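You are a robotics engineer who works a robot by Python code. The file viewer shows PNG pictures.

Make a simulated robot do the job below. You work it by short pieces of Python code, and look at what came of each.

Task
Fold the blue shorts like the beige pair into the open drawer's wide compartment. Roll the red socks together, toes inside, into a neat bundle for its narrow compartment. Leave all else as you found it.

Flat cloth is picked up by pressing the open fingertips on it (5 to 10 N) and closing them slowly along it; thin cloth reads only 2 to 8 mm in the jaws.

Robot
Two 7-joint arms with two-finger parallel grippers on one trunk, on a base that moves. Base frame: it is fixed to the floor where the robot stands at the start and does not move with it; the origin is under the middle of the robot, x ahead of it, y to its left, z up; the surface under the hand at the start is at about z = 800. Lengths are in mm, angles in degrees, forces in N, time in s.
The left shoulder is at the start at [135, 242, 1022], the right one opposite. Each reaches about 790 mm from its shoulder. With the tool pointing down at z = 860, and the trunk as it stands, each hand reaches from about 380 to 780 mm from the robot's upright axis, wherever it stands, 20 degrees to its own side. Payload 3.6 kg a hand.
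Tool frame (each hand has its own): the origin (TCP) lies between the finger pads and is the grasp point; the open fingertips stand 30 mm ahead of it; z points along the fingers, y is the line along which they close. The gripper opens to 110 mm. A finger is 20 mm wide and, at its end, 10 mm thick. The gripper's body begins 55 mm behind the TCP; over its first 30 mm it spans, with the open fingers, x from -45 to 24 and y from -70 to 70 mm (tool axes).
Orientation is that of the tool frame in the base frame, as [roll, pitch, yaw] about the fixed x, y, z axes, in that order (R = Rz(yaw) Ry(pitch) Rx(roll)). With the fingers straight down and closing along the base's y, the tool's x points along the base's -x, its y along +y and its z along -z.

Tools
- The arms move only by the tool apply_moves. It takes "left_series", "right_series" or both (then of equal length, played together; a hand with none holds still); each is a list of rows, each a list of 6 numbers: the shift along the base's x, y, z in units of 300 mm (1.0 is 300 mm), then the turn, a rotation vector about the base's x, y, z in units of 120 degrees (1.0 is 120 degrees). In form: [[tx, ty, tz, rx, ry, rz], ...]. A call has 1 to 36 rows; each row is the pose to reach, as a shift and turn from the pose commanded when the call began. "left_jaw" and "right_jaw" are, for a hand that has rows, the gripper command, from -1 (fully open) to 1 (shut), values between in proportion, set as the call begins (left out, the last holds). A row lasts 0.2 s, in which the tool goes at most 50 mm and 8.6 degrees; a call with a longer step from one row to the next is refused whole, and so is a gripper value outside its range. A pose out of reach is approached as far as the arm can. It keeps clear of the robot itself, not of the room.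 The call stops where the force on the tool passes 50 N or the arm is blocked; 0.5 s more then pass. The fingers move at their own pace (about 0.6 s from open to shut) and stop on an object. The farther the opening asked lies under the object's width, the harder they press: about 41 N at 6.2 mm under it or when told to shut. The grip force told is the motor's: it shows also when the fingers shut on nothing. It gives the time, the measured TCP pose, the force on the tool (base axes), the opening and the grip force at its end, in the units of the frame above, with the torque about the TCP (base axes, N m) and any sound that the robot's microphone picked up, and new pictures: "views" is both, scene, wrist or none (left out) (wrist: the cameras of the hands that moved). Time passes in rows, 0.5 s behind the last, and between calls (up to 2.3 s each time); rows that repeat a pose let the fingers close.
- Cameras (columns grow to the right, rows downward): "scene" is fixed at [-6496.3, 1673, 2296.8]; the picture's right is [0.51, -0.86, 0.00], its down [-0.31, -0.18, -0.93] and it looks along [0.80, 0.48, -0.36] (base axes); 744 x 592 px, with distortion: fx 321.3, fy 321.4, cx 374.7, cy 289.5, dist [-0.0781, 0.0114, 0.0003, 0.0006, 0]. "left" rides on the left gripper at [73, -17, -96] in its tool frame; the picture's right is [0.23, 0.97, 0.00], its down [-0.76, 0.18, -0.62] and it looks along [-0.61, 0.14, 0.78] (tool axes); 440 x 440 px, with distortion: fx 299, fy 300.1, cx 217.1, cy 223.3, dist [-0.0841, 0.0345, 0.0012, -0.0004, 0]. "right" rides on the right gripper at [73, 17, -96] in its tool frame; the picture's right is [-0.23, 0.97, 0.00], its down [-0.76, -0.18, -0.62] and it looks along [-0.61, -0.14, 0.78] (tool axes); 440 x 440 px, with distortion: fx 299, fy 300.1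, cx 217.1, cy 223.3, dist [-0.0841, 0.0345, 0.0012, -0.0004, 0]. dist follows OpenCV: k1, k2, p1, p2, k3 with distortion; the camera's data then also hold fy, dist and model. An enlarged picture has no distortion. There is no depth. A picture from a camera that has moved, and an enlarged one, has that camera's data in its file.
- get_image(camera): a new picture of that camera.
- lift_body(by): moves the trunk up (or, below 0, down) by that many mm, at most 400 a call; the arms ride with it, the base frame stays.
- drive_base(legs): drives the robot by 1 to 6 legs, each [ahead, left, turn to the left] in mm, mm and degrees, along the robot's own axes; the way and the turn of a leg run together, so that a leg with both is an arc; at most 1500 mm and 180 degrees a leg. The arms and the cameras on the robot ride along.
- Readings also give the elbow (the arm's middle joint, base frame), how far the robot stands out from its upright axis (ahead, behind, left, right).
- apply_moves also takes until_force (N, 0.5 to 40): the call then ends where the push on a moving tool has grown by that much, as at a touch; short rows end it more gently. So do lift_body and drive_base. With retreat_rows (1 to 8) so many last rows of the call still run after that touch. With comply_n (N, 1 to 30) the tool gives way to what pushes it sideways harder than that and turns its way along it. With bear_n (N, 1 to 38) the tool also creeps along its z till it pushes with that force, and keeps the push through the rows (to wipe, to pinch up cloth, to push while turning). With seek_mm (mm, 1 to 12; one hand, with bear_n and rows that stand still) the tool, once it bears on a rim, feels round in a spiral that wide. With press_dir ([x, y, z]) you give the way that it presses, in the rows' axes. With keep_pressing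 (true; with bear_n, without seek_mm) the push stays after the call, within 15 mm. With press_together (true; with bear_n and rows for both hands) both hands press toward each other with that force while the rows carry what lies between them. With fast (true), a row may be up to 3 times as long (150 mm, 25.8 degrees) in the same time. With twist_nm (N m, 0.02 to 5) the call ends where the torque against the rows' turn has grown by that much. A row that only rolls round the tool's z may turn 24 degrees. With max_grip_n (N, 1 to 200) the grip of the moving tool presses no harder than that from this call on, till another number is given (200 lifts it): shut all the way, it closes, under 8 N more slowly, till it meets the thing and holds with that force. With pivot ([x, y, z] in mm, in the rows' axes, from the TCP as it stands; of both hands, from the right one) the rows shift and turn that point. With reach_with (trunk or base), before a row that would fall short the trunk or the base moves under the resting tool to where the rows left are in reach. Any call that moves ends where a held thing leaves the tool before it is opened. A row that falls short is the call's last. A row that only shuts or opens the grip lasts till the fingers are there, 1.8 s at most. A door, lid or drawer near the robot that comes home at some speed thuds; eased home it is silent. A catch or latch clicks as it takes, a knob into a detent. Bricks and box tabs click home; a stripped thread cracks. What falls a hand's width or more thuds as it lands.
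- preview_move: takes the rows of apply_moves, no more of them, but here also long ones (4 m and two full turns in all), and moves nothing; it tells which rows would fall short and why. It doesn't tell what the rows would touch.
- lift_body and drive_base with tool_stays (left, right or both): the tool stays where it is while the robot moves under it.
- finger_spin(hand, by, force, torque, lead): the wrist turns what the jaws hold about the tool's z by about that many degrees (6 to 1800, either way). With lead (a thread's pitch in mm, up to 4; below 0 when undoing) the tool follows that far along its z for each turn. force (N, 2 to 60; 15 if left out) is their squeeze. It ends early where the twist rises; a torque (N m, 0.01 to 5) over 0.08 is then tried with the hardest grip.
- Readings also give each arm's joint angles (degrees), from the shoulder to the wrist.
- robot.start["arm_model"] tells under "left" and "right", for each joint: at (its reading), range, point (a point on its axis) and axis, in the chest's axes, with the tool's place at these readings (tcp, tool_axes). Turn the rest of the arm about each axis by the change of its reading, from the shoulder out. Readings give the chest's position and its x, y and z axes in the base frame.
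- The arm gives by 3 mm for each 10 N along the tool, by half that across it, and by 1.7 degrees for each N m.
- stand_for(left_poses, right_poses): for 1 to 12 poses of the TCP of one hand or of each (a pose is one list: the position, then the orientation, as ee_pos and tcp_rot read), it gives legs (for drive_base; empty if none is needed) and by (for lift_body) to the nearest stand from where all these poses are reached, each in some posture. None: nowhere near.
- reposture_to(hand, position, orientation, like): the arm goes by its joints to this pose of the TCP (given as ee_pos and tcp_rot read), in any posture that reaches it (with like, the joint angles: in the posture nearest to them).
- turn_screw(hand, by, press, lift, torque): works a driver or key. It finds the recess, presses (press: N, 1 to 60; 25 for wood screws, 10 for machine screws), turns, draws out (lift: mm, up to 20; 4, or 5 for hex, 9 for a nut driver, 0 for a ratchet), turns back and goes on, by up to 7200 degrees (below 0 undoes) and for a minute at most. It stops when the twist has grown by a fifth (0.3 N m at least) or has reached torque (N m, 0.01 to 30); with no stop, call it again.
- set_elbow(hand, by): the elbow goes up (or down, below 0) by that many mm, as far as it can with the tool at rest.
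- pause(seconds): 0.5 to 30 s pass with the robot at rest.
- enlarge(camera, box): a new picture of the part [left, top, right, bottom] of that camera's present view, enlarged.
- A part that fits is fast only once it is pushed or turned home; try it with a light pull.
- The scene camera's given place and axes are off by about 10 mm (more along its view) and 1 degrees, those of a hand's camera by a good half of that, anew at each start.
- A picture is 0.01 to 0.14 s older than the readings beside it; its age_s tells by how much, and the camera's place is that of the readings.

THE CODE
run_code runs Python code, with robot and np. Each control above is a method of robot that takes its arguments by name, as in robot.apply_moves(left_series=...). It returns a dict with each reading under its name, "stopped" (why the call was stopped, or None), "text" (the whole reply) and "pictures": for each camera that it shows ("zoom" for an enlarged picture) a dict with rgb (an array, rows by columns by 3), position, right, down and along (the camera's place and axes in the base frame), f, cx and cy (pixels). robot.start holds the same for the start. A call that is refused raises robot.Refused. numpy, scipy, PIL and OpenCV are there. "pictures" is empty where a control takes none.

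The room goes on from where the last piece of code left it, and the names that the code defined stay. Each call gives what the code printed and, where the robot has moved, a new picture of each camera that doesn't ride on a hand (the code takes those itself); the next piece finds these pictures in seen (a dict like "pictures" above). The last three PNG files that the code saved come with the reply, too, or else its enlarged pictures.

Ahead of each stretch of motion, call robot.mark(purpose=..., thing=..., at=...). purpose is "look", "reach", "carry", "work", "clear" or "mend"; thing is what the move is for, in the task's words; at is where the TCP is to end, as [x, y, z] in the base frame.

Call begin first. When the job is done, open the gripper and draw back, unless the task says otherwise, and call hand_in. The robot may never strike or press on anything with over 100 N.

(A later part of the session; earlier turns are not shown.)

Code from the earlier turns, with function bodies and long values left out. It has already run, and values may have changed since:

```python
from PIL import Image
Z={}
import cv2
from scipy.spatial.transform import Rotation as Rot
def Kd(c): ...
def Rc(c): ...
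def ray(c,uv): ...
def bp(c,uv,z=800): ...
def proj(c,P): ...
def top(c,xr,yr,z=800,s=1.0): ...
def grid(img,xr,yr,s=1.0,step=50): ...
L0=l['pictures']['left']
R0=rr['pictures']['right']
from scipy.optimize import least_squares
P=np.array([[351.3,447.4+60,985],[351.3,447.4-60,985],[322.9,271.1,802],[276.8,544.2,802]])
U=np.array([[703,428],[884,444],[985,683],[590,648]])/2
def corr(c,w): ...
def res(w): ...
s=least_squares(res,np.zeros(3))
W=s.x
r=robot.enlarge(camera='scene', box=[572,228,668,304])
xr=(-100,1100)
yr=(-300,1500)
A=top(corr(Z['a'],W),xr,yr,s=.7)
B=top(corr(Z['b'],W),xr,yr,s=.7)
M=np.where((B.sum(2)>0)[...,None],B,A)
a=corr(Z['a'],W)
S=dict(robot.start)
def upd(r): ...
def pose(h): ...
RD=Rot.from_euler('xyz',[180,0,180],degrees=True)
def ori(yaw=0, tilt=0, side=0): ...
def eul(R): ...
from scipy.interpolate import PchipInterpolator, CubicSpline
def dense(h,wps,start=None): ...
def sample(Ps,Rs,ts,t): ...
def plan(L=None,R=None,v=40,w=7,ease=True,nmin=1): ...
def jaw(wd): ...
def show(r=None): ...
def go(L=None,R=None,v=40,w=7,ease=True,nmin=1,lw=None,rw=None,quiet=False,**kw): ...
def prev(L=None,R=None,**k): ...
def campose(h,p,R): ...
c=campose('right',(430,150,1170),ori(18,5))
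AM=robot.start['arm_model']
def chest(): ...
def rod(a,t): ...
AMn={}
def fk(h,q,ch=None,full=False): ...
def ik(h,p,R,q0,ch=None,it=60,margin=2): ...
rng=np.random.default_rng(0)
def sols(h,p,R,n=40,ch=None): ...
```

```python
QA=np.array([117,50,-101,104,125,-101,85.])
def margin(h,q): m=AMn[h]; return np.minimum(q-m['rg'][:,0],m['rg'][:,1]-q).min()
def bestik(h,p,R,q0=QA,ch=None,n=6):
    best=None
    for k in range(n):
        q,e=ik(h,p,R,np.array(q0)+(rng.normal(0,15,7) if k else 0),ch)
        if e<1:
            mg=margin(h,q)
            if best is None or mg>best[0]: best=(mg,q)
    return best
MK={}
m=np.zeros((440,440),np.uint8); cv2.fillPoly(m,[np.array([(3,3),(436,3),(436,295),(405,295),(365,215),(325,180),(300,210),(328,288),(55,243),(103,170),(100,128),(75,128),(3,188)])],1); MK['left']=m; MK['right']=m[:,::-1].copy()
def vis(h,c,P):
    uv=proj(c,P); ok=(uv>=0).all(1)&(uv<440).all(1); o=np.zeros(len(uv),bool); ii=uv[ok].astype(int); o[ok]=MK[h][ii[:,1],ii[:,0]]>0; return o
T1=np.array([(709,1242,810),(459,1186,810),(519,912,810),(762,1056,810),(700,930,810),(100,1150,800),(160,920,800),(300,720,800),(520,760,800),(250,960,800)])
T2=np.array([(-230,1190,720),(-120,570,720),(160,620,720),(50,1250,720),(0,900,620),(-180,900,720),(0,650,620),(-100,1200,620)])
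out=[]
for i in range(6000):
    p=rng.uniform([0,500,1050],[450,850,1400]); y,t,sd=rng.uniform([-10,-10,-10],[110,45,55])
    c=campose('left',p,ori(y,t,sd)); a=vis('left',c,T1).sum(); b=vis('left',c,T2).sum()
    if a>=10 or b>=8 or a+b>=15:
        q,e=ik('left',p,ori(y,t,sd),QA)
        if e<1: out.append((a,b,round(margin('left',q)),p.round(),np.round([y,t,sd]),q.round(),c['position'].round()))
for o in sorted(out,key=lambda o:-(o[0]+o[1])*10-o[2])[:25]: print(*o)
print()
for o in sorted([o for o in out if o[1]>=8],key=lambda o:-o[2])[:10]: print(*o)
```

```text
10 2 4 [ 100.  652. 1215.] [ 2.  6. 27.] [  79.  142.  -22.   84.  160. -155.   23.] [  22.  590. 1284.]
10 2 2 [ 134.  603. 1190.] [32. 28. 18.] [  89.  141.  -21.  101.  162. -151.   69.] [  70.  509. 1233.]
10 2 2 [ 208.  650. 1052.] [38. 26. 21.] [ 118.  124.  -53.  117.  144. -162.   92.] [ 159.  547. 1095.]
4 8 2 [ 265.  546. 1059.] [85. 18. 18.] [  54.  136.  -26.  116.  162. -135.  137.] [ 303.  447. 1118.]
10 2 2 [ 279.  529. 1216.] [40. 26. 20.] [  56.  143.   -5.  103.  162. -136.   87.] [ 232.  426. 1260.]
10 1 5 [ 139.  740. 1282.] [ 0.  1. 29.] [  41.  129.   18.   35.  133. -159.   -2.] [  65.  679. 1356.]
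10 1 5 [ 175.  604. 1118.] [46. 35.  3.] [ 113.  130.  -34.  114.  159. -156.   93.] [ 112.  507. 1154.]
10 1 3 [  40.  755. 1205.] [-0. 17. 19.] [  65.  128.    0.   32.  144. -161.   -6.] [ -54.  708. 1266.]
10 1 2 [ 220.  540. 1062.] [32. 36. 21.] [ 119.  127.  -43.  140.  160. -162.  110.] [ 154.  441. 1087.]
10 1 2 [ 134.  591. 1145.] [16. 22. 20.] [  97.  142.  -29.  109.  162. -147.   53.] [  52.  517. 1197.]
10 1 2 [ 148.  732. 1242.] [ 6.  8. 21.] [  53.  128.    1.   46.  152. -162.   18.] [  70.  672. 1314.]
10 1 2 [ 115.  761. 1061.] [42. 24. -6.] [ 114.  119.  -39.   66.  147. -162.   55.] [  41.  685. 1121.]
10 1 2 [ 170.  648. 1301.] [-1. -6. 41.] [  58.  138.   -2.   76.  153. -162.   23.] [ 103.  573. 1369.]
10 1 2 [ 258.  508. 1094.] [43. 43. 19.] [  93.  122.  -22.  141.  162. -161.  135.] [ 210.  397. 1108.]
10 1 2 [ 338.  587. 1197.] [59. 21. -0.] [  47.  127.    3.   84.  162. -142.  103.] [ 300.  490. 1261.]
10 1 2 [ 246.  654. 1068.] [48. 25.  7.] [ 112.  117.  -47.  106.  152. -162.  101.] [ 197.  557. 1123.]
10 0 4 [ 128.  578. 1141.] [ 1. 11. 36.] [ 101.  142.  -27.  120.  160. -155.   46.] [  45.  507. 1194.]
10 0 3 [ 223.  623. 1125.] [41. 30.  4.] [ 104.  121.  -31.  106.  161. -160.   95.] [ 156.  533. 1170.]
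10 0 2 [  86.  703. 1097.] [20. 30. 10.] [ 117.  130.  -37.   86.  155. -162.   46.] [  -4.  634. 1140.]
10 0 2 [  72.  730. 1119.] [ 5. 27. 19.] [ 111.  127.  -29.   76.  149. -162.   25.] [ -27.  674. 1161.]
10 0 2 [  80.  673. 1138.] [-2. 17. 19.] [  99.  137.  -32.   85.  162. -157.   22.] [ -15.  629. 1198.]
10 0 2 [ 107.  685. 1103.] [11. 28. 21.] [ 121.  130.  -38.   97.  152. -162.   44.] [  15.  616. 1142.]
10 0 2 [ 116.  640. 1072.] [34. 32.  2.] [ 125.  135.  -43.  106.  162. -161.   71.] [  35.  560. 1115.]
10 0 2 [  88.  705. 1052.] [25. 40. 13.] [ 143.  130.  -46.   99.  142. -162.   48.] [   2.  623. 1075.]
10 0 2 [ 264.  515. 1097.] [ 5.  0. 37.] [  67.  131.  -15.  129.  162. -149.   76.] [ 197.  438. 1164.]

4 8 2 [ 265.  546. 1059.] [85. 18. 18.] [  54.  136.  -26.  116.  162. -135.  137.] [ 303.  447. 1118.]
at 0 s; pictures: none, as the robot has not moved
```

```python
T1=np.array([(709,1242,810),(459,1186,810),(519,912,810),(762,1056,810),(700,930,810),(100,1150,800),(160,920,800),(300,720,800),(520,760,800),(250,960,800)])
T2=np.array([(-230,1190,720),(-120,570,720),(160,620,720),(50,1250,720),(0,900,620),(-180,900,720),(0,650,620),(-100,1200,620)])
import time
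out=[];t0=time.time()
while time.time()-t0<40:
    q=rng.uniform([60,20,-135,15,-150,-140,-155],[160,80,0,100,150,140,155])
    p,R=fk('left',q)
    if p[2]<1000 or p[1]<550 or R[2,2]>-0.1: continue
    R=Rot.from_matrix(R); c=campose('left',p,R); a=vis('left',c,T1).sum(); b=vis('left',c,T2).sum()
    if a>=10 or b>=8 or a+b>=15: out.append((a,b,round(margin('left',q)),p.round(),R.apply([0,0,1]).round(2),R.apply([1,0,0]).round(2),q.round(),c['position'].round()))
for o in sorted(out,key=lambda o:-(o[0]+o[1])*10-o[2]*.1)[:25]: print(*o)
```

```text
10 4 21 [ 551.  570. 1318.] [-0.16  0.92 -0.37] [0.86 0.32 0.41] [ 138.   22.  -34.   26.    7. -135. -151.] [ 621.  509. 1397.]
10 3 30 [ 604.  622. 1117.] [-0.31  0.88 -0.35] [0.48 0.46 0.74] [111.  29. -26.  33.  85. 134. -25.] [ 655.  570. 1214.]
5 8 14 [ 481.  747. 1040.] [-0.23  0.44 -0.87] [ 0.81 -0.4  -0.42] [ 140.   51. -120.   16.  113. -122.  147.] [ 571.  689. 1097.]
4 8 19 [ 442.  737. 1148.] [-0.21  0.5  -0.84] [ 0.89 -0.26 -0.37] [ 135.   44.   -7.   21.   82.  139. -141.] [ 533.  684. 1208.]
4 8 18 [ 408.  793. 1054.] [-0.15  0.39 -0.91] [ 0.91 -0.31 -0.28] [ 152.   61. -127.   20.  113. -121.  148.] [ 495.  748. 1126.]
at 0 s; pictures: none, as the robot has not moved
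```

```python
out=[]
TT=np.vstack([T1,T2])
t0=time.time()
while time.time()-t0<40:
    p=rng.uniform([150,600,1200],[420,850,1450]); y,t,sd=rng.uniform([-110,-65,-15],[-70,-35,15])
    R=ori(y,t,sd); c=campose('left',p,R); a=vis('left',c,T1).sum(); b=vis('left',c,T2).sum()
    if a+b>=16:
        for q0 in ([130,50,-60,50,130,-120,-100],[140,50,-120,50,-100,110,20],[140,45,-50,50,60,130,0]):
            q,e=ik('left',p,R,q0,it=25)
            if e<1: out.append((a,b,round(margin('left',q)),p.round(),np.round([y,t,sd]),q.round(),c['position'].round()))
for o in sorted(out,key=lambda o:-(o[0]+o[1])*10-o[2]*.5)[:25]: print(*o)
```

```text
10 7 16 [ 214.  637. 1328.] [-108.  -44.   -9.] [ 150.   30.   12.   73.   36.  148. -103.] [ 208.  623. 1449.]
10 7 15 [ 231.  604. 1357.] [-87. -49.  -0.] [147.  27.   6.  72.  34. 149. -86.] [ 217.  578. 1474.]
9 8 15 [ 160.  607. 1369.] [-82. -49.  -1.] [155.  30.   2.  70.  33. 144. -87.] [ 148.  580. 1487.]
10 7 15 [ 183.  631. 1331.] [-108.  -45.   -5.] [ 155.   28.   14.   75.   35.  146. -107.] [ 169.  617. 1451.]
10 7 15 [ 211.  604. 1372.] [-77. -49.   6.] [152.  28.   2.  69.  33. 149. -81.] [ 190.  574. 1488.]
10 7 15 [ 204.  604. 1374.] [-85. -48.   4.] [155.  26.   6.  67.  32. 149. -87.] [ 183.  581. 1491.]
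10 7 14 [ 181.  606. 1377.] [-84. -50.   3.] [156.  28.   3.  69.  35. 147. -87.] [ 162.  579. 1493.]
10 7 13 [ 279.  627. 1292.] [-84. -50.  -4.] [130.  32.   9.  82.  37. 151. -82.] [ 271.  599. 1410.]
10 7 13 [ 153.  607. 1331.] [-97. -46.   4.] [ 157.   24.   14.   80.   31.  144. -105.] [ 128.  591. 1449.]
10 7 13 [ 225.  619. 1369.] [-105.  -42.   -9.] [157.  26.   9.  59.  30. 151. -96.] [ 220.  608. 1489.]
10 7 13 [ 248.  608. 1376.] [-80. -51.   1.] [149.  29.  -1.  64.  35. 151. -78.] [ 235.  577. 1492.]
10 7 12 [ 232.  634. 1373.] [-92. -47.   0.] [156.  30.   2.  59.  39. 152. -85.] [ 214.  615. 1491.]
9 8 12 [ 211.  607. 1382.] [-92. -45.  -4.] [158.  25.   5.  59.  29. 150. -88.] [ 199.  589. 1502.]
10 7 12 [ 250.  601. 1394.] [-81. -50.  -0.] [154.  27.  -3.  57.  33. 152. -76.] [ 238.  571. 1511.]
10 7 11 [ 282.  625. 1341.] [-91. -47.  -2.] [144.  29.   6.  67.  37. 153. -83.] [ 269.  604. 1460.]
10 7 11 [ 368.  659. 1355.] [-92. -46. -10.] [159.  32. -22.  20.  69. 145. -43.] [ 368.  639. 1475.]
10 7 11 [ 259.  633. 1360.] [-79. -49.   0.] [148.  32.  -2.  60.  38. 153. -74.] [ 246.  606. 1478.]
10 7 11 [ 172.  611. 1361.] [-96. -48.   3.] [159.  25.  10.  71.  33. 147. -99.] [ 147.  592. 1479.]
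10 7 11 [ 177.  610. 1360.] [-93. -46.   5.] [159.  25.  11.  70.  31. 148. -96.] [ 150.  594. 1478.]
10 7 11 [ 182.  608. 1385.] [-81. -48.   3.] [159.  28.   2.  62.  32. 148. -83.] [ 163.  583. 1503.]
10 7 11 [ 242.  647. 1381.] [-89. -46.  -2.] [159.  33.  -5.  49.  43. 153. -77.] [ 229.  627. 1500.]
10 7 11 [ 255.  605. 1377.] [-91. -46.  -1.] [154.  25.   6.  60.  31. 153. -84.] [ 239.  586. 1496.]
10 7 10 [ 389.  650. 1331.] [-86. -48. -13.] [149.  33. -21.  29.  57. 154. -48.] [ 396.  626. 1450.]
10 7 10 [ 290.  601. 1373.] [-80. -51.   0.] [146.  27.  -1.  60.  33. 154. -74.] [ 278.  570. 1489.]
10 7 10 [ 369.  606. 1275.] [-99. -49. -15.] [123.  26.   9.  77.  36. 154. -81.] [ 373.  579. 1393.]
at 0 s; pictures: none, as the robot has not moved
```

```python
def opt_post(h,p,R,q0=QA,ch=None,n=8,sig=20):
    best=None
    for k in range(n):
        q=np.array(q0,float); 
        if k: q[0]+=rng.normal(0,sig); q[2]+=rng.normal(0,1.5*sig)
        q,e=ik(h,p,R,q,ch,it=25)
        if e<1 and q[1]<88:
            mg=margin(h,q)
            if best is None or mg>best[0]: best=(round(mg),q.round())
    return best
for p,y,t,sd in [((420,720,1060),45,25,0),((420,720,1060),45,20,10),((430,700,1100),50,25,0),((450,700,1050),55,25,0),((450,730,1030),55,20,0),((400,740,1040),45,22,0),
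                 ((280,720,1050),115,10,0),((280,720,1020),115,10,0),((300,740,1020),120,10,-10),((250,740,1020),110,5,0),((250,740,1020),120,0,-10),((330,700,1030),125,15,-10),((330,700,1030),115,15,0)]:
    R=ori(y,t,sd); c=campose('left',p,R)
    print(p,y,t,sd,vis('left',c,T1)*1,vis('left',c,T2)*1,opt_post('left',p,R))
print()
T3=np.array([(277,544,800),(390,-79,800),(790,500,800),(870,110,800),(530,262,800),(600,-10,800),(800,310,800)])
for p,y,t,sd in [((450,100,1080),15,15,0),((450,50,1080),20,15,0),((480,0,1050),25,20,0),((420,-60,1050),25,20,0),((420,-60,1000),25,25,0)]:
    R=ori(y,t,sd); c=campose('right',p,R)
    print(p,y,t,sd,vis('right',c,T3)*1,opt_post('right',p,R),opt_post('right',p,R,S['right_joint angles']))
```

```text
(420, 720, 1060) 45 25 0 [1 0 1 1 1 0 0 0 1 0] [0 0 0 0 0 0 0 0] (27, array([ 141.,   87.,  -78.,   71.,  116., -137.,   70.]))
(420, 720, 1060) 45 20 10 [1 1 1 1 1 0 0 0 1 1] [0 0 0 0 0 0 0 0] (17, array([ 150.,   83.,  -93.,   67.,  119., -147.,   77.]))
(430, 700, 1100) 50 25 0 [1 0 1 1 1 0 0 0 1 0] [0 0 0 0 0 0 0 0] (16, array([ 152.,   82.,  -86.,   69.,  122., -148.,   84.]))
(450, 700, 1050) 55 25 0 [1 0 1 1 1 0 0 0 1 0] [0 0 0 0 0 0 0 0] (25, array([ 119.,   84.,  -60.,   73.,  114., -139.,   86.]))
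(450, 730, 1030) 55 20 0 [0 1 1 1 1 0 0 0 1 0] [0 0 0 0 0 0 0 0] (30, array([ 140.,   81.,  -86.,   60.,  113., -131.,   74.]))
(400, 740, 1040) 45 22 0 [1 0 1 1 1 0 0 0 1 0] [0 0 0 0 0 0 0 0] None
(280, 720, 1050) 115 10 0 [0 0 0 0 0 0 1 1 0 1] [0 0 1 0 1 0 1 1] None
(280, 720, 1020) 115 10 0 [0 0 0 0 0 0 1 1 0 1] [0 0 1 0 1 0 1 1] None
(300, 740, 1020) 120 10 -10 [0 0 0 0 0 0 1 1 0 1] [0 0 0 0 0 0 0 1] None
(250, 740, 1020) 110 5 0 [0 0 0 0 0 0 1 1 0 1] [0 0 0 0 1 0 1 0] None
(250, 740, 1020) 120 0 -10 [0 0 0 0 0 0 1 1 0 1] [0 0 1 0 1 0 1 0] None
(330, 700, 1030) 125 15 -10 [0 1 1 0 0 0 1 1 0 1] [0 0 1 1 1 0 1 1] None
(330, 700, 1030) 115 15 0 [0 0 0 0 0 0 1 1 0 1] [0 0 1 1 1 0 1 1] None

(450, 100, 1080) 15 15 0 [0 0 0 1 1 1 1] (16, array([ 140.,   -4.,  -78.,   83.,  148., -122.,  118.])) (20, array([ 146.,   -3.,  -85.,   83., -105.,  113., -143.]))
(450, 50, 1080) 20 15 0 [0 0 0 1 1 1 1] (15, array([ 143.,    7.,  -81.,   94.,  149., -115.,  109.])) (25, array([ 145.,    7.,  -84.,   94., -104.,  112., -147.]))
(480, 0, 1050) 25 20 0 [0 0 0 1 1 1 1] (26, array([ 141.,   18.,  -86.,  105.,  138., -105.,   97.])) (24, array([ 143.,   18.,  -88.,  105., -105.,  102., -148.]))
(420, -60, 1050) 25 20 0 [0 0 0 1 1 1 1] (20, array([ 146.,   30.,  -84.,  122.,  144., -104.,  102.])) (22, array([ 146.,   31.,  -84.,  122., -101.,  104., -143.]))
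(420, -60, 1000) 25 25 0 [0 0 0 1 1 1 1] (12, array([143.,  32., -88., 132., 128., -95., 106.])) (12, array([ 152.,   32.,  -98.,  132., -101.,   84., -129.]))
at 0 s; pictures: none, as the robot has not moved
```

```python
T2=np.array([(-134,630,660),(-232,1178,660),(166,657,660),(68,1229,660),(0,900,600),(-180,900,660),(0,650,600),(-100,1200,600),(110,950,660)])
out=[];t0=time.time()
qL=np.array(S['left_joint angles'])
while time.time()-t0<30:
    p=rng.uniform([-50,520,1000],[380,800,1200]); y,t,sd=rng.uniform([50,-5,-25],[140,35,30])
    R=ori(y,t,sd); c=campose('left',p,R); b=vis('left',c,T2).sum()
    if b>=8:
        q,e=ik('left',p,R,[80,120,-50,90,130,-130,120],it=25)
        if e<1: out.append((b,round(margin('left',q)),p.round(),np.round([y,t,sd]),q.round(),c['position'].round()))
for o in sorted(out,key=lambda o:-o[0]*10-o[1])[:15]: print(*o)
```

```text
9 28 [ 306.  775. 1079.] [136.  11.  -8.] [  29.  111.    3.   47.  135. -136.  138.] [ 372.  715. 1161.]
9 26 [ 292.  760. 1075.] [138.  13.  -9.] [  46.  113.  -13.   60.  136. -135.  146.] [ 361.  699. 1154.]
9 24 [ 308.  734. 1060.] [132.  15.  -7.] [  49.  114.  -18.   69.  138. -135.  148.] [ 375.  667. 1136.]
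9 22 [ 296.  786. 1097.] [135.   9.  -6.] [  13.  116.   11.   29.  142. -135.  127.] [ 362.  729. 1182.]
8 31 [ 373.  780. 1013.] [131.  26.   3.] [ -17.  116.   23.   33.  133. -127.  130.] [ 460.  715. 1067.]
9 20 [ 349.  762. 1092.] [136.  23.   1.] [  -6.  122.   16.   30.  144. -139.  137.] [ 437.  703. 1152.]
9 20 [ 262.  681. 1067.] [131.  14. -11.] [  67.  127.  -36.   91.  142. -126.  149.] [ 323.  611. 1145.]
9 20 [ 304.  697. 1119.] [134.  13. -14.] [  52.  122.  -17.   76.  144. -131.  152.] [ 363.  627. 1198.]
9 19 [ 281.  613. 1007.] [118.  19.  -1.] [  66.  127.  -40.  110.  141. -123.  153.] [ 340.  531. 1074.]
8 29 [ 210.  787. 1006.] [126.  12.   2.] [  67.  112.  -40.   57.  135. -135.  125.] [ 280.  726. 1084.]
9 19 [ 255.  686. 1083.] [134.  14. -14.] [  69.  128.  -35.   90.  141. -125.  149.] [ 315.  614. 1160.]
9 18 [ 257.  639. 1033.] [119.  15.  -4.] [  71.  129.  -42.  103.  145. -125.  145.] [ 312.  561. 1108.]
8 28 [ 379.  755. 1020.] [110.  14.   4.] [  -1.  111.   22.   45.  136. -131.  118.] [ 434.  676. 1094.]
9 18 [ 369.  721. 1074.] [134.  22.  -3.] [  15.  117.    7.   59.  142. -138.  154.] [ 449.  654. 1137.]
9 17 [ 329.  703. 1018.] [123.  17.   7.] [  36.  112.  -14.   71.  147. -142.  152.] [ 405.  637. 1086.]
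at 0 s; pictures: none, as the robot has not moved
```

```python
A1=((420,730,1050),ori(50,20,5)); A2=((310,770,1075),ori(134,11,-8))
print(vis('left',campose('left',*A1),T1)*1, vis('left',campose('left',*A2),T2)*1)
prev(L=[A1]); prev(L=[A1,A2]);
prev(L=[((380,600,1010),ori(20,5,0)),A1]);
```

```text
[1 1 1 1 1 0 0 0 1 1] [0 0 1 1 1 0 1 1 1]
8 rows: every row is in reach
20 rows: every row is in reach
9 rows: every row is in reach
at 0 s; pictures: scene
```

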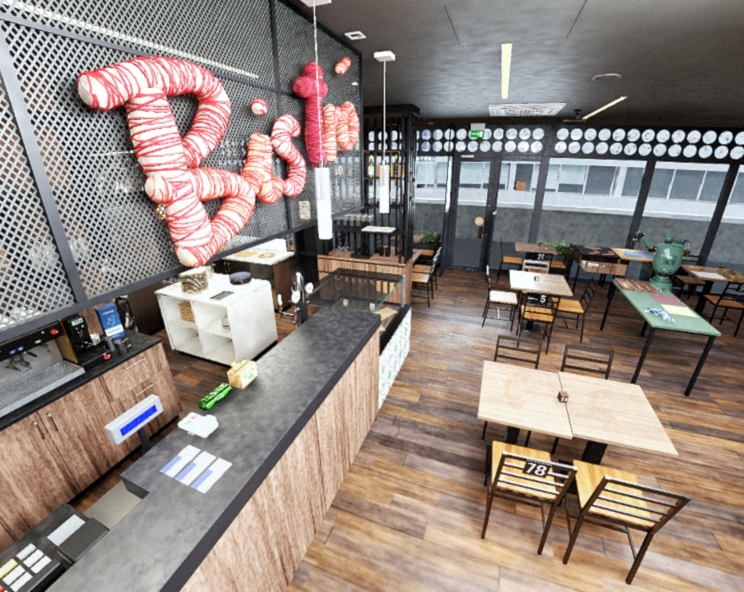

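```python
def snap(h,name=None,sc=2):
    c=robot.get_image(camera=h)['pictures'][h]
    if name: Image.fromarray(c['rgb']).resize((440*sc,440*sc),Image.LANCZOS).save(name+'.png')
    return c
def zoom(h,box,name=None,sc=2):
    c=robot.enlarge(camera=h,box=[int(b) for b in box])['pictures']['zoom']
    if name:
        im=Image.fromarray(c['rgb']); im.resize((int(im.width*sc),int(im.height*sc)),Image.LANCZOS).save(name+'.png')
    return c
robot.mark(purpose='look',thing='beige pair',at=list(A1[0]))
go(L=[A1])
L1=snap('left','l')
uv=proj(L1,T1[:5]); print(uv.round())
cx,cy=(uv.min(0)+uv.max(0))/2
L1z=zoom('left',[cx-90,cy-90,cx+90,cy+90],'z',2.5)
xr=(100,900); yr=(600,1400)
grid(top(L1,xr,yr,s=1.2),xr,yr,1.2).save('tl.png')
```

```text
clock 2.1; stopped None; robot x, y, heading [-2.2, -0.6, 0.1]; chest position [116.8, 0.4, 1028.4]; 
left [419.1, 730.6, 1049.0] [174.7, 19.6, -130.2] F [0.5, 0.1, 0.2] w 109.9 gf 0.1 q [21.0, 124.6, -17.3, 64.1, 142.6, -91.5, 48.1] elb [156.1, 504.0, 1193.0]
right [350.2, 2.9, 953.8] [179.8, -0.1, -180.0] F [0.0, 0.6, 0.2] w 109.9 gf 0.1 q [130.4, 12.0, -83.2, 121.0, -100.3, 107.1, -104.2] elb [422.8, -278.1, 1140.2]
  > left joints allow a turn about the tool's z of: [240.0, -140.0]
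[[202. 263.]
 [296. 230.]
 [209. 153.]
 [138. 235.]
 [119. 195.]]
at 2 s; pictures: scene, l.png, z.png, tl.png
```

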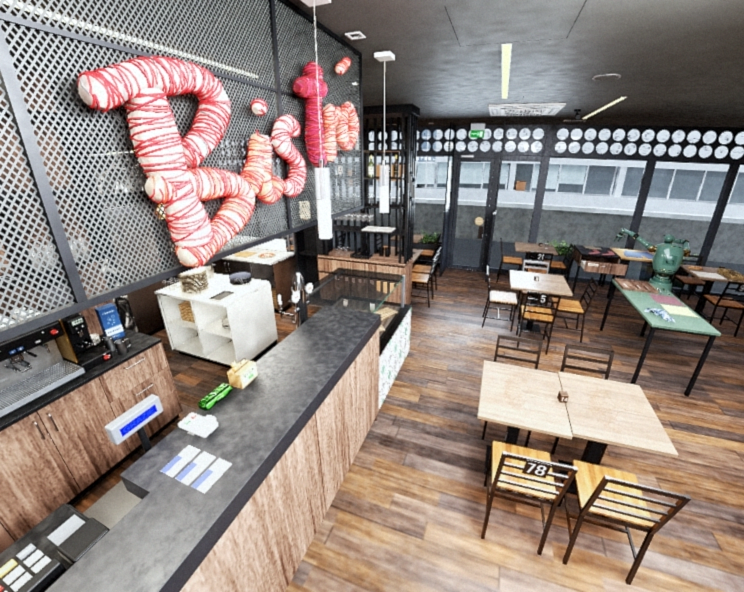

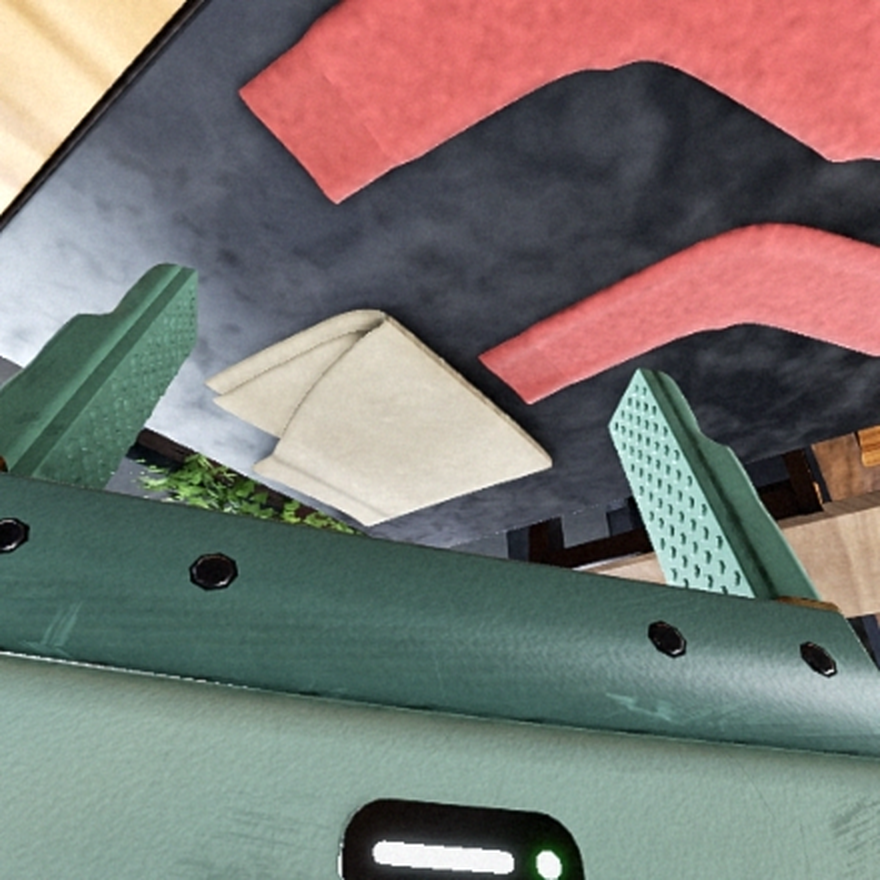

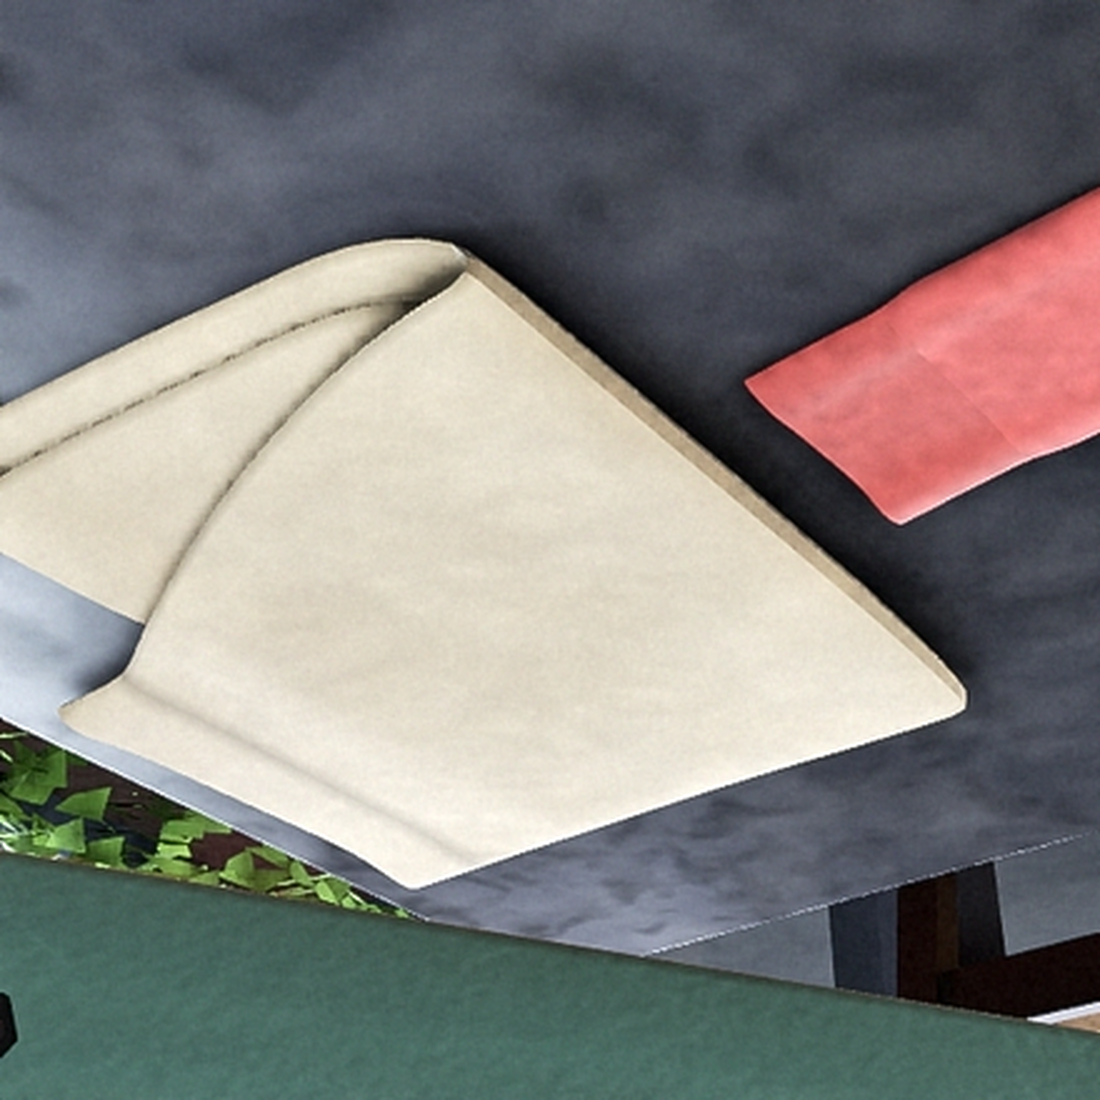

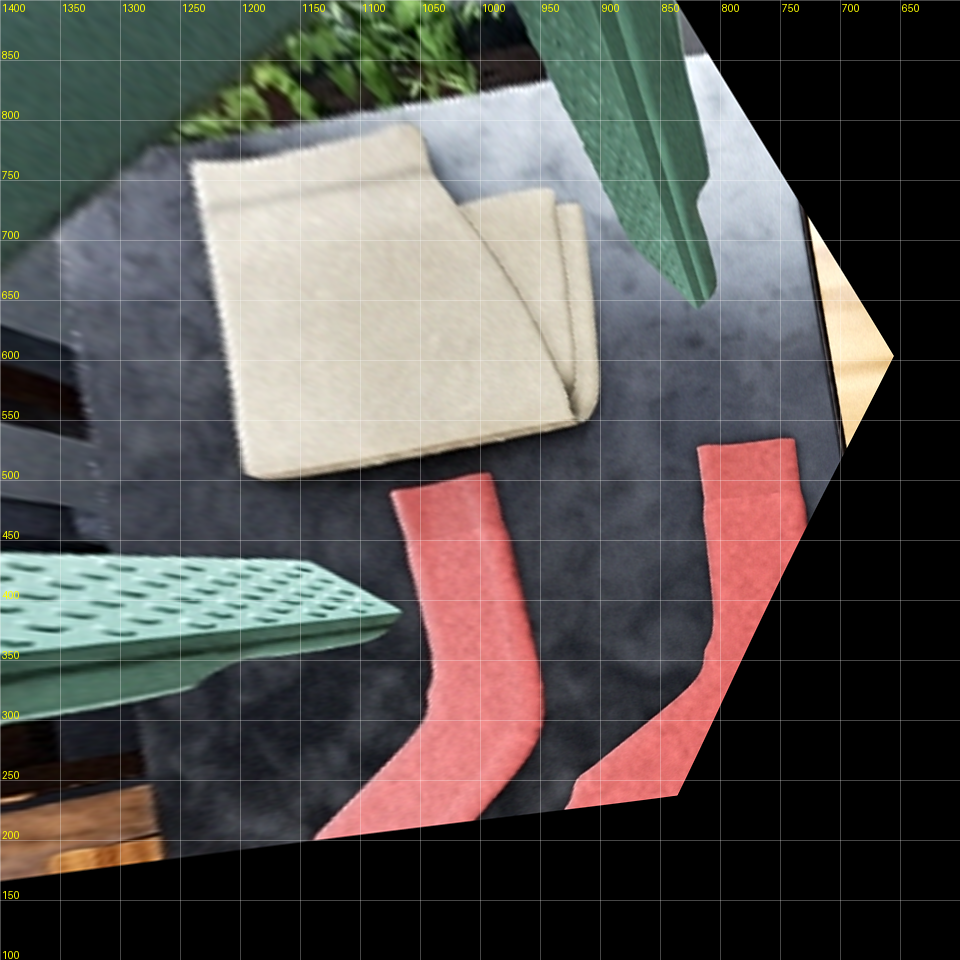

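```python
L1b=zoom('left',[90,140,200,250],'z',2.5)
print(bp(L1,np.array([(383,316),(551,462),(367,525),(254,468),(214,401),(207,384)])/2,812).round())
for A in [((306,775,1079),ori(136,11,-8)),((280,770,1080),ori(136,14,-5)),((240,760,1080),ori(130,12,0)),((200,750,1080),ori(125,10,0)),((200,740,1100),ori(120,10,0)),((160,720,1100),ori(110,10,0)),((120,720,1100),ori(100,10,0))]:
    c=campose('left',*A); print(A[0],vis('left',c,T2)*1,proj(c,T2[[0,1,2,3,5]]).round().tolist()); prev(L=[A])
```

```text
[[ 545.  907.  812.]
 [ 498. 1167.  812.]
 [ 748. 1217.  812.]
 [ 777. 1040.  812.]
 [ 728.  931.  812.]
 [ 716.  910.  812.]]
(306, 775, 1079) [1 1 1 1 1 1 1 1 1] [[431.0, 192.0], [225.0, 270.0], [385.0, 55.0], [148.0, 208.0], [309.0, 238.0]]
12 rows: every row is in reach
(280, 770, 1080) [1 1 1 1 1 1 1 1 1] [[418.0, 164.0], [213.0, 249.0], [370.0, 17.0], [131.0, 188.0], [296.0, 214.0]]
12 rows: every row is in reach
(240, 760, 1080) [1 1 0 1 1 1 1 1 1] [[401.0, 133.0], [208.0, 250.0], [326.0, -16.0], [115.0, 197.0], [285.0, 202.0]]
12 rows: every row is in reach
(200, 750, 1080) [1 1 0 1 1 1 1 1 1] [[400.0, 115.0], [213.0, 254.0], [300.0, -35.0], [114.0, 205.0], [287.0, 199.0]]
11 rows: every row is in reach
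(200, 740, 1100) [1 1 0 1 1 1 1 1 1] [[405.0, 99.0], [229.0, 251.0], [290.0, -38.0], [131.0, 208.0], [297.0, 191.0]]
10 rows: every row is in reach
(160, 720, 1100) [1 1 0 1 1 1 1 1 1] [[407.0, 62.0], [251.0, 248.0], [252.0, -57.0], [147.0, 216.0], [309.0, 178.0]]
9 rows: every row is in reach
(120, 720, 1100) [1 1 0 1 1 1 0 1 1] [[410.0, 12.0], [276.0, 240.0], [217.0, -78.0], [167.0, 220.0], [323.0, 159.0]]
8 rows: every row is in reach
at 2 s; pictures: scene, z.png
```

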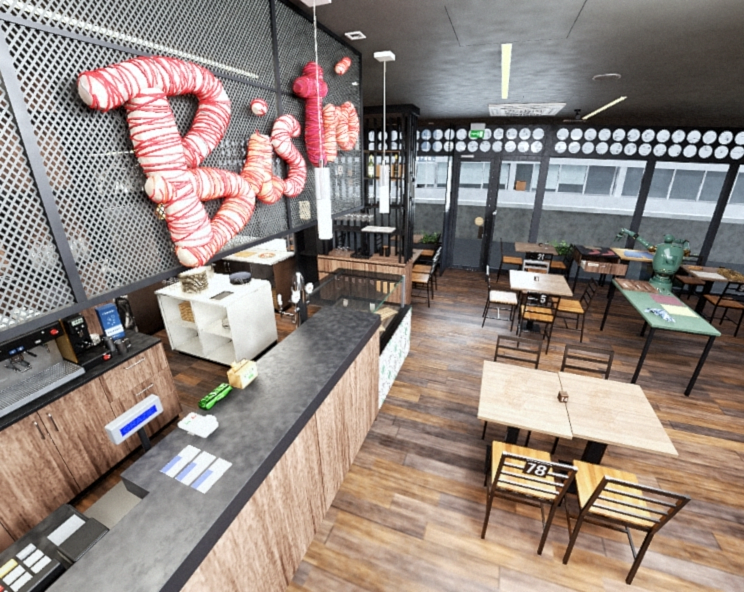

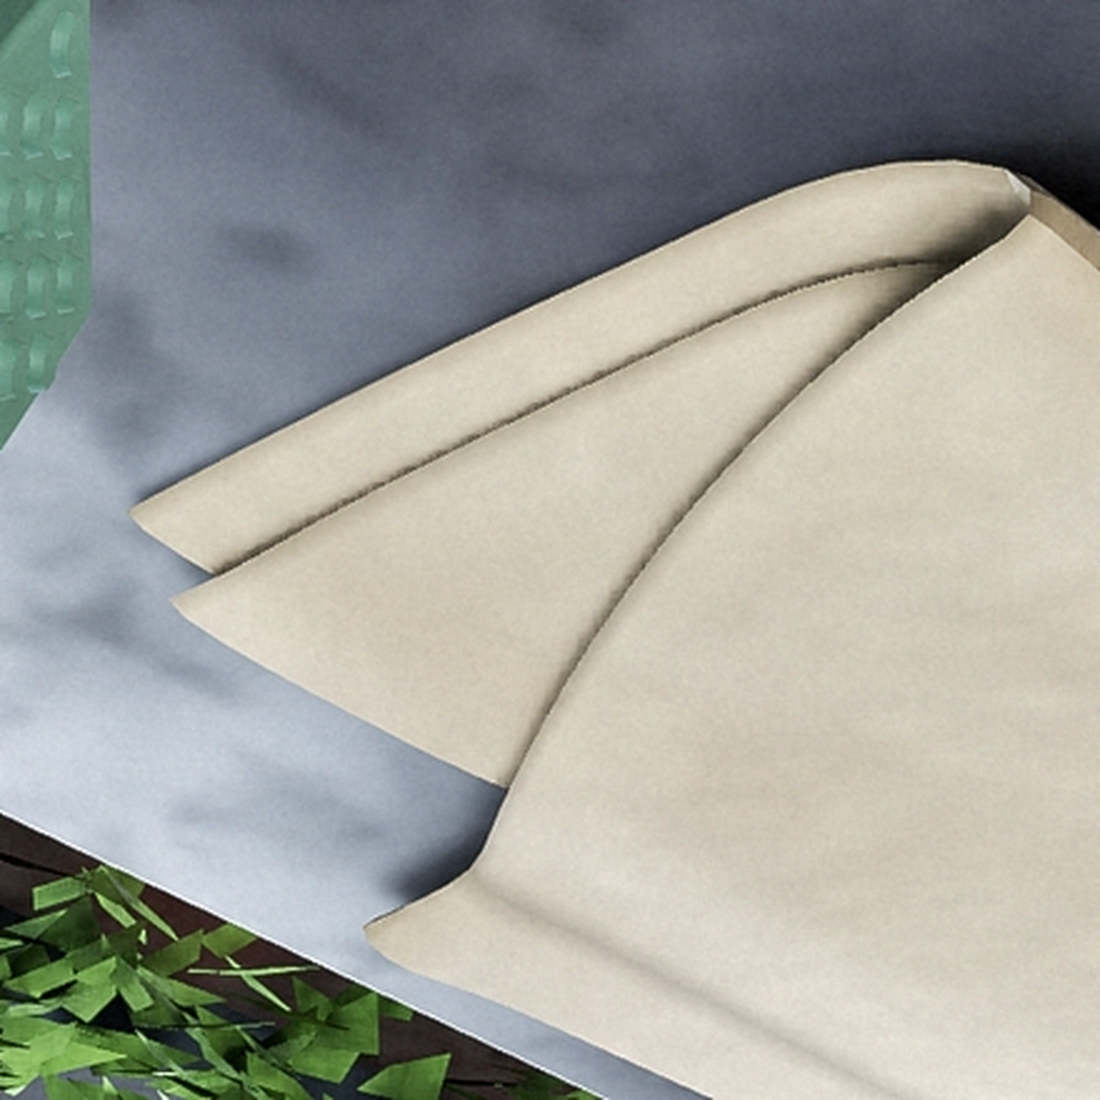

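```python
A2=((260,765,1080),ori(132,12,-2))
robot.mark(purpose='look',thing='open drawer',at=list(A2[0]))
go(L=[A2])
L2=snap('left','l')
L2z=zoom('left',[100,0,440,300],'z',2.5)
xr=(-400,500); yr=(500,1400)
grid(top(L2,xr,yr,z=800,s=1.1),xr,yr,1.1).save('tl.png')
```

```text
clock 5.0; stopped None; robot x, y, heading [-2.2, -0.6, 0.1]; chest position [116.7, 0.4, 1028.3]; 
left [260.5, 764.1, 1080.7] [-177.7, 12.2, -47.8] F [0.0, 0.0, -0.1] w 109.9 gf 0.0 q [34.8, 124.8, -29.7, 52.3, 152.9, -122.3, 123.9] elb [113.9, 506.1, 1188.8]
right [350.2, 2.9, 953.8] [179.8, -0.1, -180.0] F [0.0, 0.3, -0.2] w 109.9 gf 0.0 q [130.3, 12.0, -83.2, 121.0, -100.3, 107.1, -104.2] elb [422.8, -278.1, 1140.2]
  > left joints allow a turn about the tool's z of: [320.0, -60.0]
at 5 s; pictures: scene, l.png, z.png, tl.png
```

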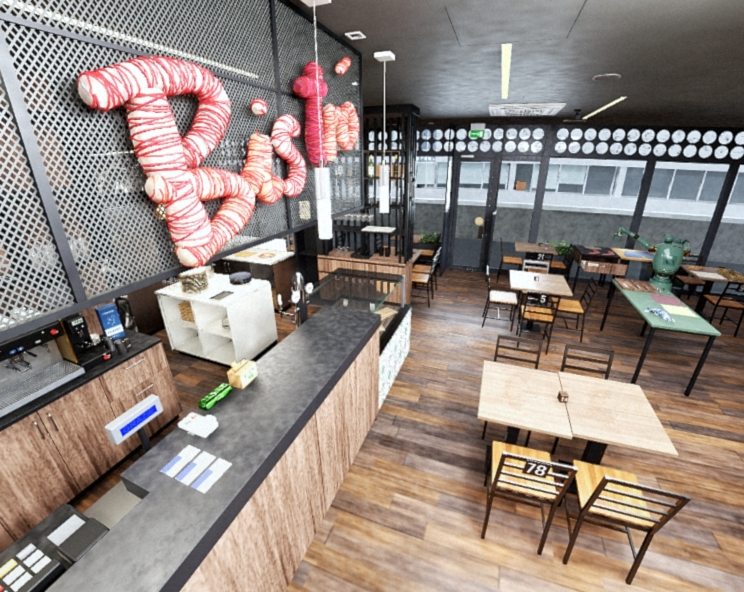

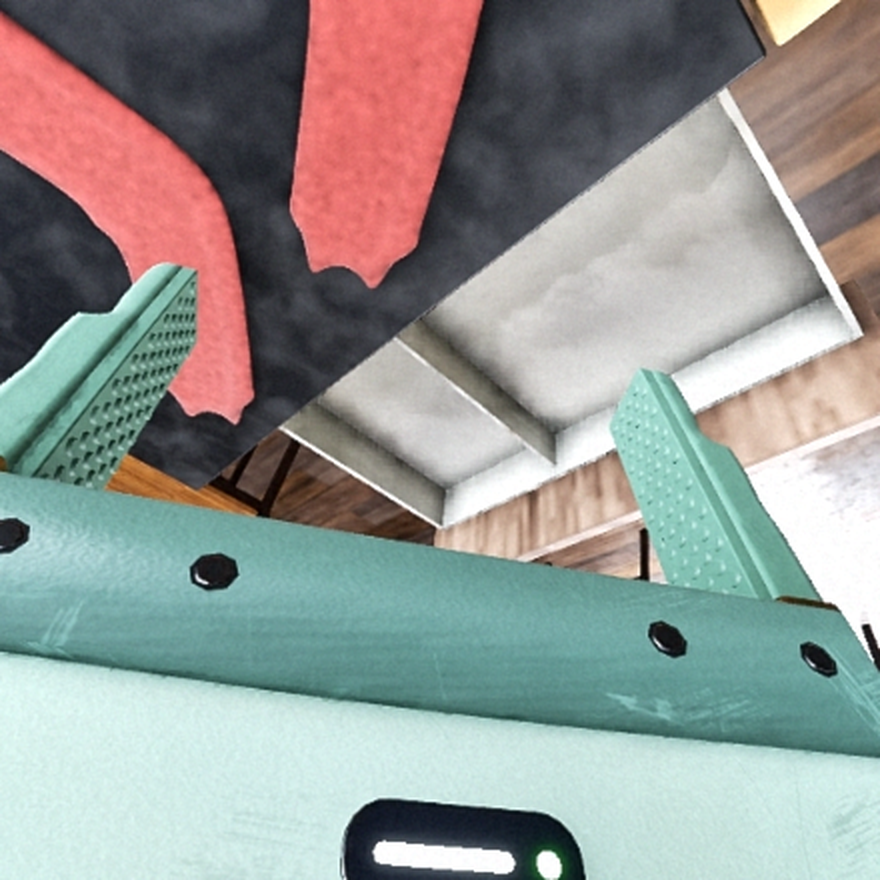

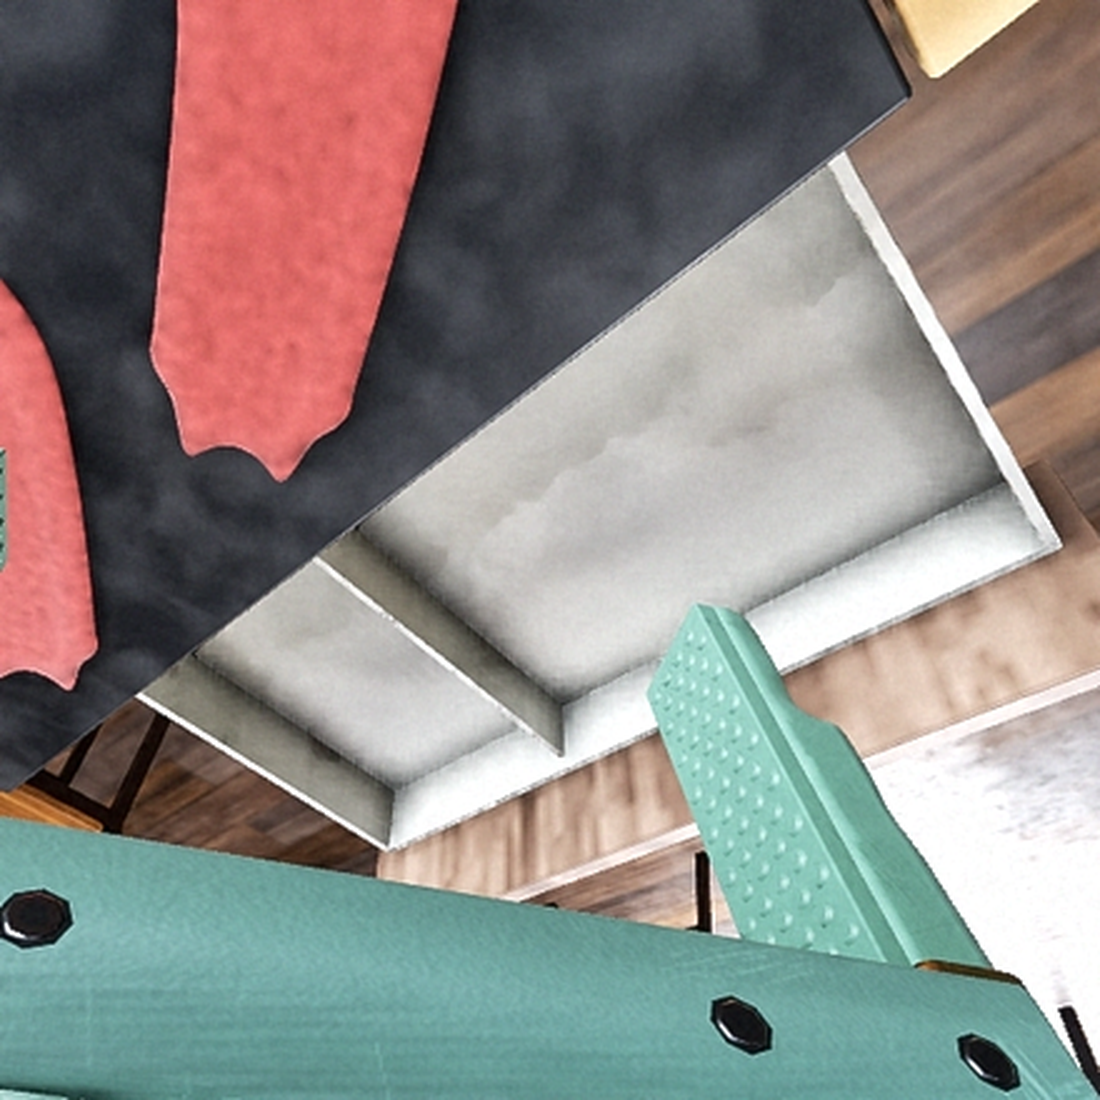

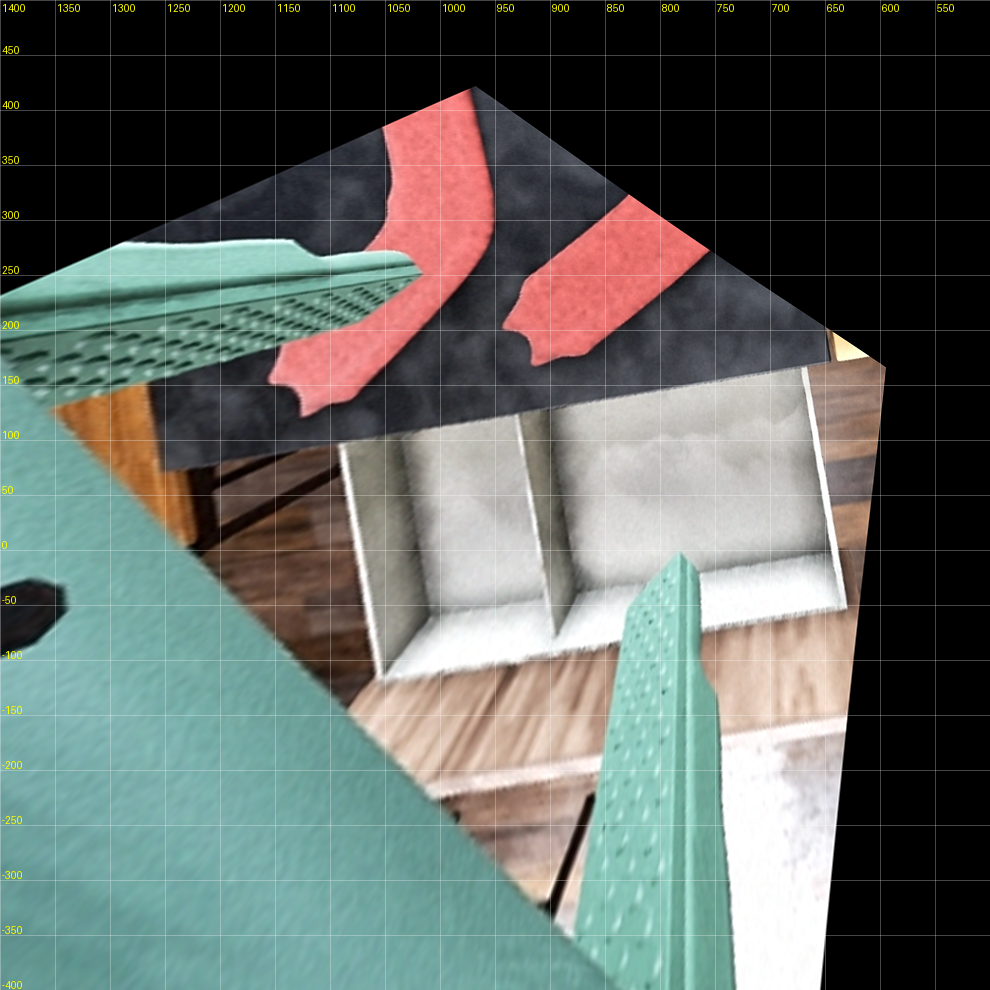

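```python
e=bp(L2,np.array([(764,55),(203,488)])/2); d=e[1]-e[0]; print(e,np.degrees(np.arctan2(-d[0],d[1])))
TH=9.5
cT,sT=np.cos(np.radians(TH)),np.sin(np.radians(TH))
def T(P):
    P=np.array(P,float); Q=P.copy(); Q[...,0]=P[...,0]*cT+P[...,1]*sT; Q[...,1]=-P[...,0]*sT+P[...,1]*cT; return Q
def Bf(P):
    P=np.array(P,float); Q=P.copy(); Q[...,0]=P[...,0]*cT-P[...,1]*sT; Q[...,1]=P[...,0]*sT+P[...,1]*cT; return Q
print('cab',T(e).round(),'cam',T(L2['position']).round())
pts=dict(rwall_out_back=(845,152),rwall_out_front=(1060,545),lwall_out_front=(388,851),lwall_out_back=(135,697),div_top_front=(562,755),div_top_back=(317,560))
flo=dict(div_floor_front=(564,704),l_floor_front=(394,790),r_floor_front=(1003,482))
for z in (690,680,670,660,650):
    print(z,{k:T(bp(L2z,np.array(v)/2.5,z))[0,:2].round().tolist() for k,v in pts.items()})
for z in (620,610,600,590,580,570):
    print(z,{k:T(bp(L2z,np.array(v)/2.5,z))[0,:2].round().tolist() for k,v in flo.items()})
for z in (780,770,760,750): print(z,T(bp(L2z,np.array([(870,762),(1099,680),(875,768)])/2.5,z)).round().tolist())
# table height from two views of the far sock's heel/ankle and shared edges
def tri(cs,uvs):
    A=np.zeros((3,3));b=np.zeros(3)
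    for c,uv in zip(cs,uvs):
        v=ray(c,uv)[0]; M=np.eye(3)-np.outer(v,v); A+=M; b+=M@np.array(c['position'])
    p=np.linalg.solve(A,b); return p,[ (proj(c,p)[0]-np.array(uv)).round(1) for c,uv in zip(cs,uvs)]
print(tri([L0,L1],[np.array((843,529))/2,np.array((337,203))/2]))
Sa=corr(Z['a'],W)
# refit the scene camera with cabinet corners
P=np.array([[351.3,447.4+60,985],[351.3,447.4-60,985],[322.9,271.1,802],[276.8,544.2,802]]); U=np.array([[703,428],[884,444],[985,683],[590,648]])/2
P2=np.vstack([e,bp(L1,np.array([(337,203)])/2,803)]); U2=np.array([(1118,576),(217,513),(812,443)])/2
def res(w): return np.r_[(proj(corr(Z['b'],w),P)-U).ravel(),(proj(corr(Z['a'],w),P2)-U2).ravel()]
s=least_squares(res,W); W=s.x; print(np.degrees(W),s.fun.round(1)); Sa=corr(Z['a'],W)
print('lwall top front',T(tri([Sa,L2z],[np.array((295,752))/2,np.array((388,851))/2.5])[0]))
def onplane(c,uv,ax,val):
    o=T(np.array(c['position'],float)); v=T(ray(c,np.array(uv,float))); return o+v*((val-o[ax])/v[:,ax])[:,None]
print('on front plane u=275',onplane(Sa,np.array([(210,657),(186,742),(145,765),(217,538)])/2,0,275).round())
for u in (-20,-40,-60): print(u,onplane(Sa,np.array([(320,668),(268,880),(1278,745),(1210,968)])/2,0,u).round().tolist())
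```

```text
[[ 171.53980884  645.88912545  800.        ]
 [  69.46587626 1243.08970277  800.        ]] 9.699307252305838
cab [[ 276.  609.  800.]
 [ 274. 1215.  800.]] cam [ 444.  641. 1160.]
690 {'rwall_out_back': [222.0, 627.0], 'rwall_out_front': [-67.0, 627.0], 'lwall_out_front': [-64.0, 1189.0], 'lwall_out_back': [223.0, 1192.0], 'div_top_front': [-47.0, 975.0], 'div_top_back': [221.0, 977.0]}
680 {'rwall_out_back': [217.0, 626.0], 'rwall_out_front': [-78.0, 627.0], 'lwall_out_front': [-74.0, 1200.0], 'lwall_out_back': [218.0, 1204.0], 'div_top_front': [-57.0, 982.0], 'div_top_back': [216.0, 984.0]}
670 {'rwall_out_back': [212.0, 626.0], 'rwall_out_front': [-89.0, 626.0], 'lwall_out_front': [-85.0, 1212.0], 'lwall_out_back': [213.0, 1215.0], 'div_top_front': [-68.0, 989.0], 'div_top_back': [211.0, 991.0]}
660 {'rwall_out_back': [207.0, 626.0], 'rwall_out_front': [-100.0, 626.0], 'lwall_out_front': [-96.0, 1224.0], 'lwall_out_back': [208.0, 1227.0], 'div_top_front': [-78.0, 996.0], 'div_top_back': [206.0, 998.0]}
650 {'rwall_out_back': [203.0, 625.0], 'rwall_out_front': [-110.0, 626.0], 'lwall_out_front': [-107.0, 1235.0], 'lwall_out_back': [204.0, 1239.0], 'div_top_front': [-89.0, 1003.0], 'div_top_back': [202.0, 1005.0]}
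620 {'div_floor_front': [-63.0, 981.0], 'l_floor_front': [-62.0, 1187.0], 'r_floor_front': [-66.0, 635.0]}
610 {'div_floor_front': [-73.0, 988.0], 'l_floor_front': [-71.0, 1197.0], 'r_floor_front': [-75.0, 635.0]}
600 {'div_floor_front': [-82.0, 994.0], 'l_floor_front': [-81.0, 1207.0], 'r_floor_front': [-84.0, 635.0]}
590 {'div_floor_front': [-92.0, 1000.0], 'l_floor_front': [-90.0, 1217.0], 'r_floor_front': [-94.0, 635.0]}
580 {'div_floor_front': [-101.0, 1007.0], 'l_floor_front': [-100.0, 1227.0], 'r_floor_front': [-103.0, 635.0]}
570 {'div_floor_front': [-110.0, 1013.0], 'l_floor_front': [-109.0, 1237.0], 'r_floor_front': [-113.0, 635.0]}
780 [[-78.0, 767.0, 780.0], [-82.0, 643.0, 780.0], [-86.0, 767.0, 780.0]]
770 [[-92.0, 770.0, 770.0], [-96.0, 643.0, 770.0], [-100.0, 770.0, 770.0]]
760 [[-105.0, 773.0, 760.0], [-110.0, 643.0, 760.0], [-114.0, 773.0, 760.0]]
750 [[-119.0, 776.0, 750.0], [-124.0, 644.0, 750.0], [-128.0, 777.0, 750.0]]
(array([536.11294571, 828.5814862 , 783.97799914]), [array([ 0.8, -0.7]), array([-1.2,  0.2])])
[-0.09768628  0.82236466 -0.15076671] [-3.3 -0.8 -3.4 -0.4  3.2 -0.5 -0.1  1.6 -7.3 -0.6 14.1 -2.2 -1.7  2.7]
lwall top front [ -76.41718021 1213.24547946  680.23718132]
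on front plane u=275 [[ 275. 1213.  669.]
 [ 275. 1215.  593.]
 [ 275. 1241.  569.]
 [ 275. 1229.  772.]]
-20 [[-20.0, 1205.0, 743.0], [-20.0, 1203.0, 562.0], [-20.0, 563.0, 746.0], [-20.0, 562.0, 562.0]]
-40 [[-40.0, 1210.0, 748.0], [-40.0, 1208.0, 567.0], [-40.0, 570.0, 751.0], [-40.0, 569.0, 568.0]]
-60 [[-60.0, 1215.0, 753.0], [-60.0, 1213.0, 573.0], [-60.0, 577.0, 756.0], [-60.0, 576.0, 574.0]]
at 5 s; pictures: none, as the robot has not moved
```

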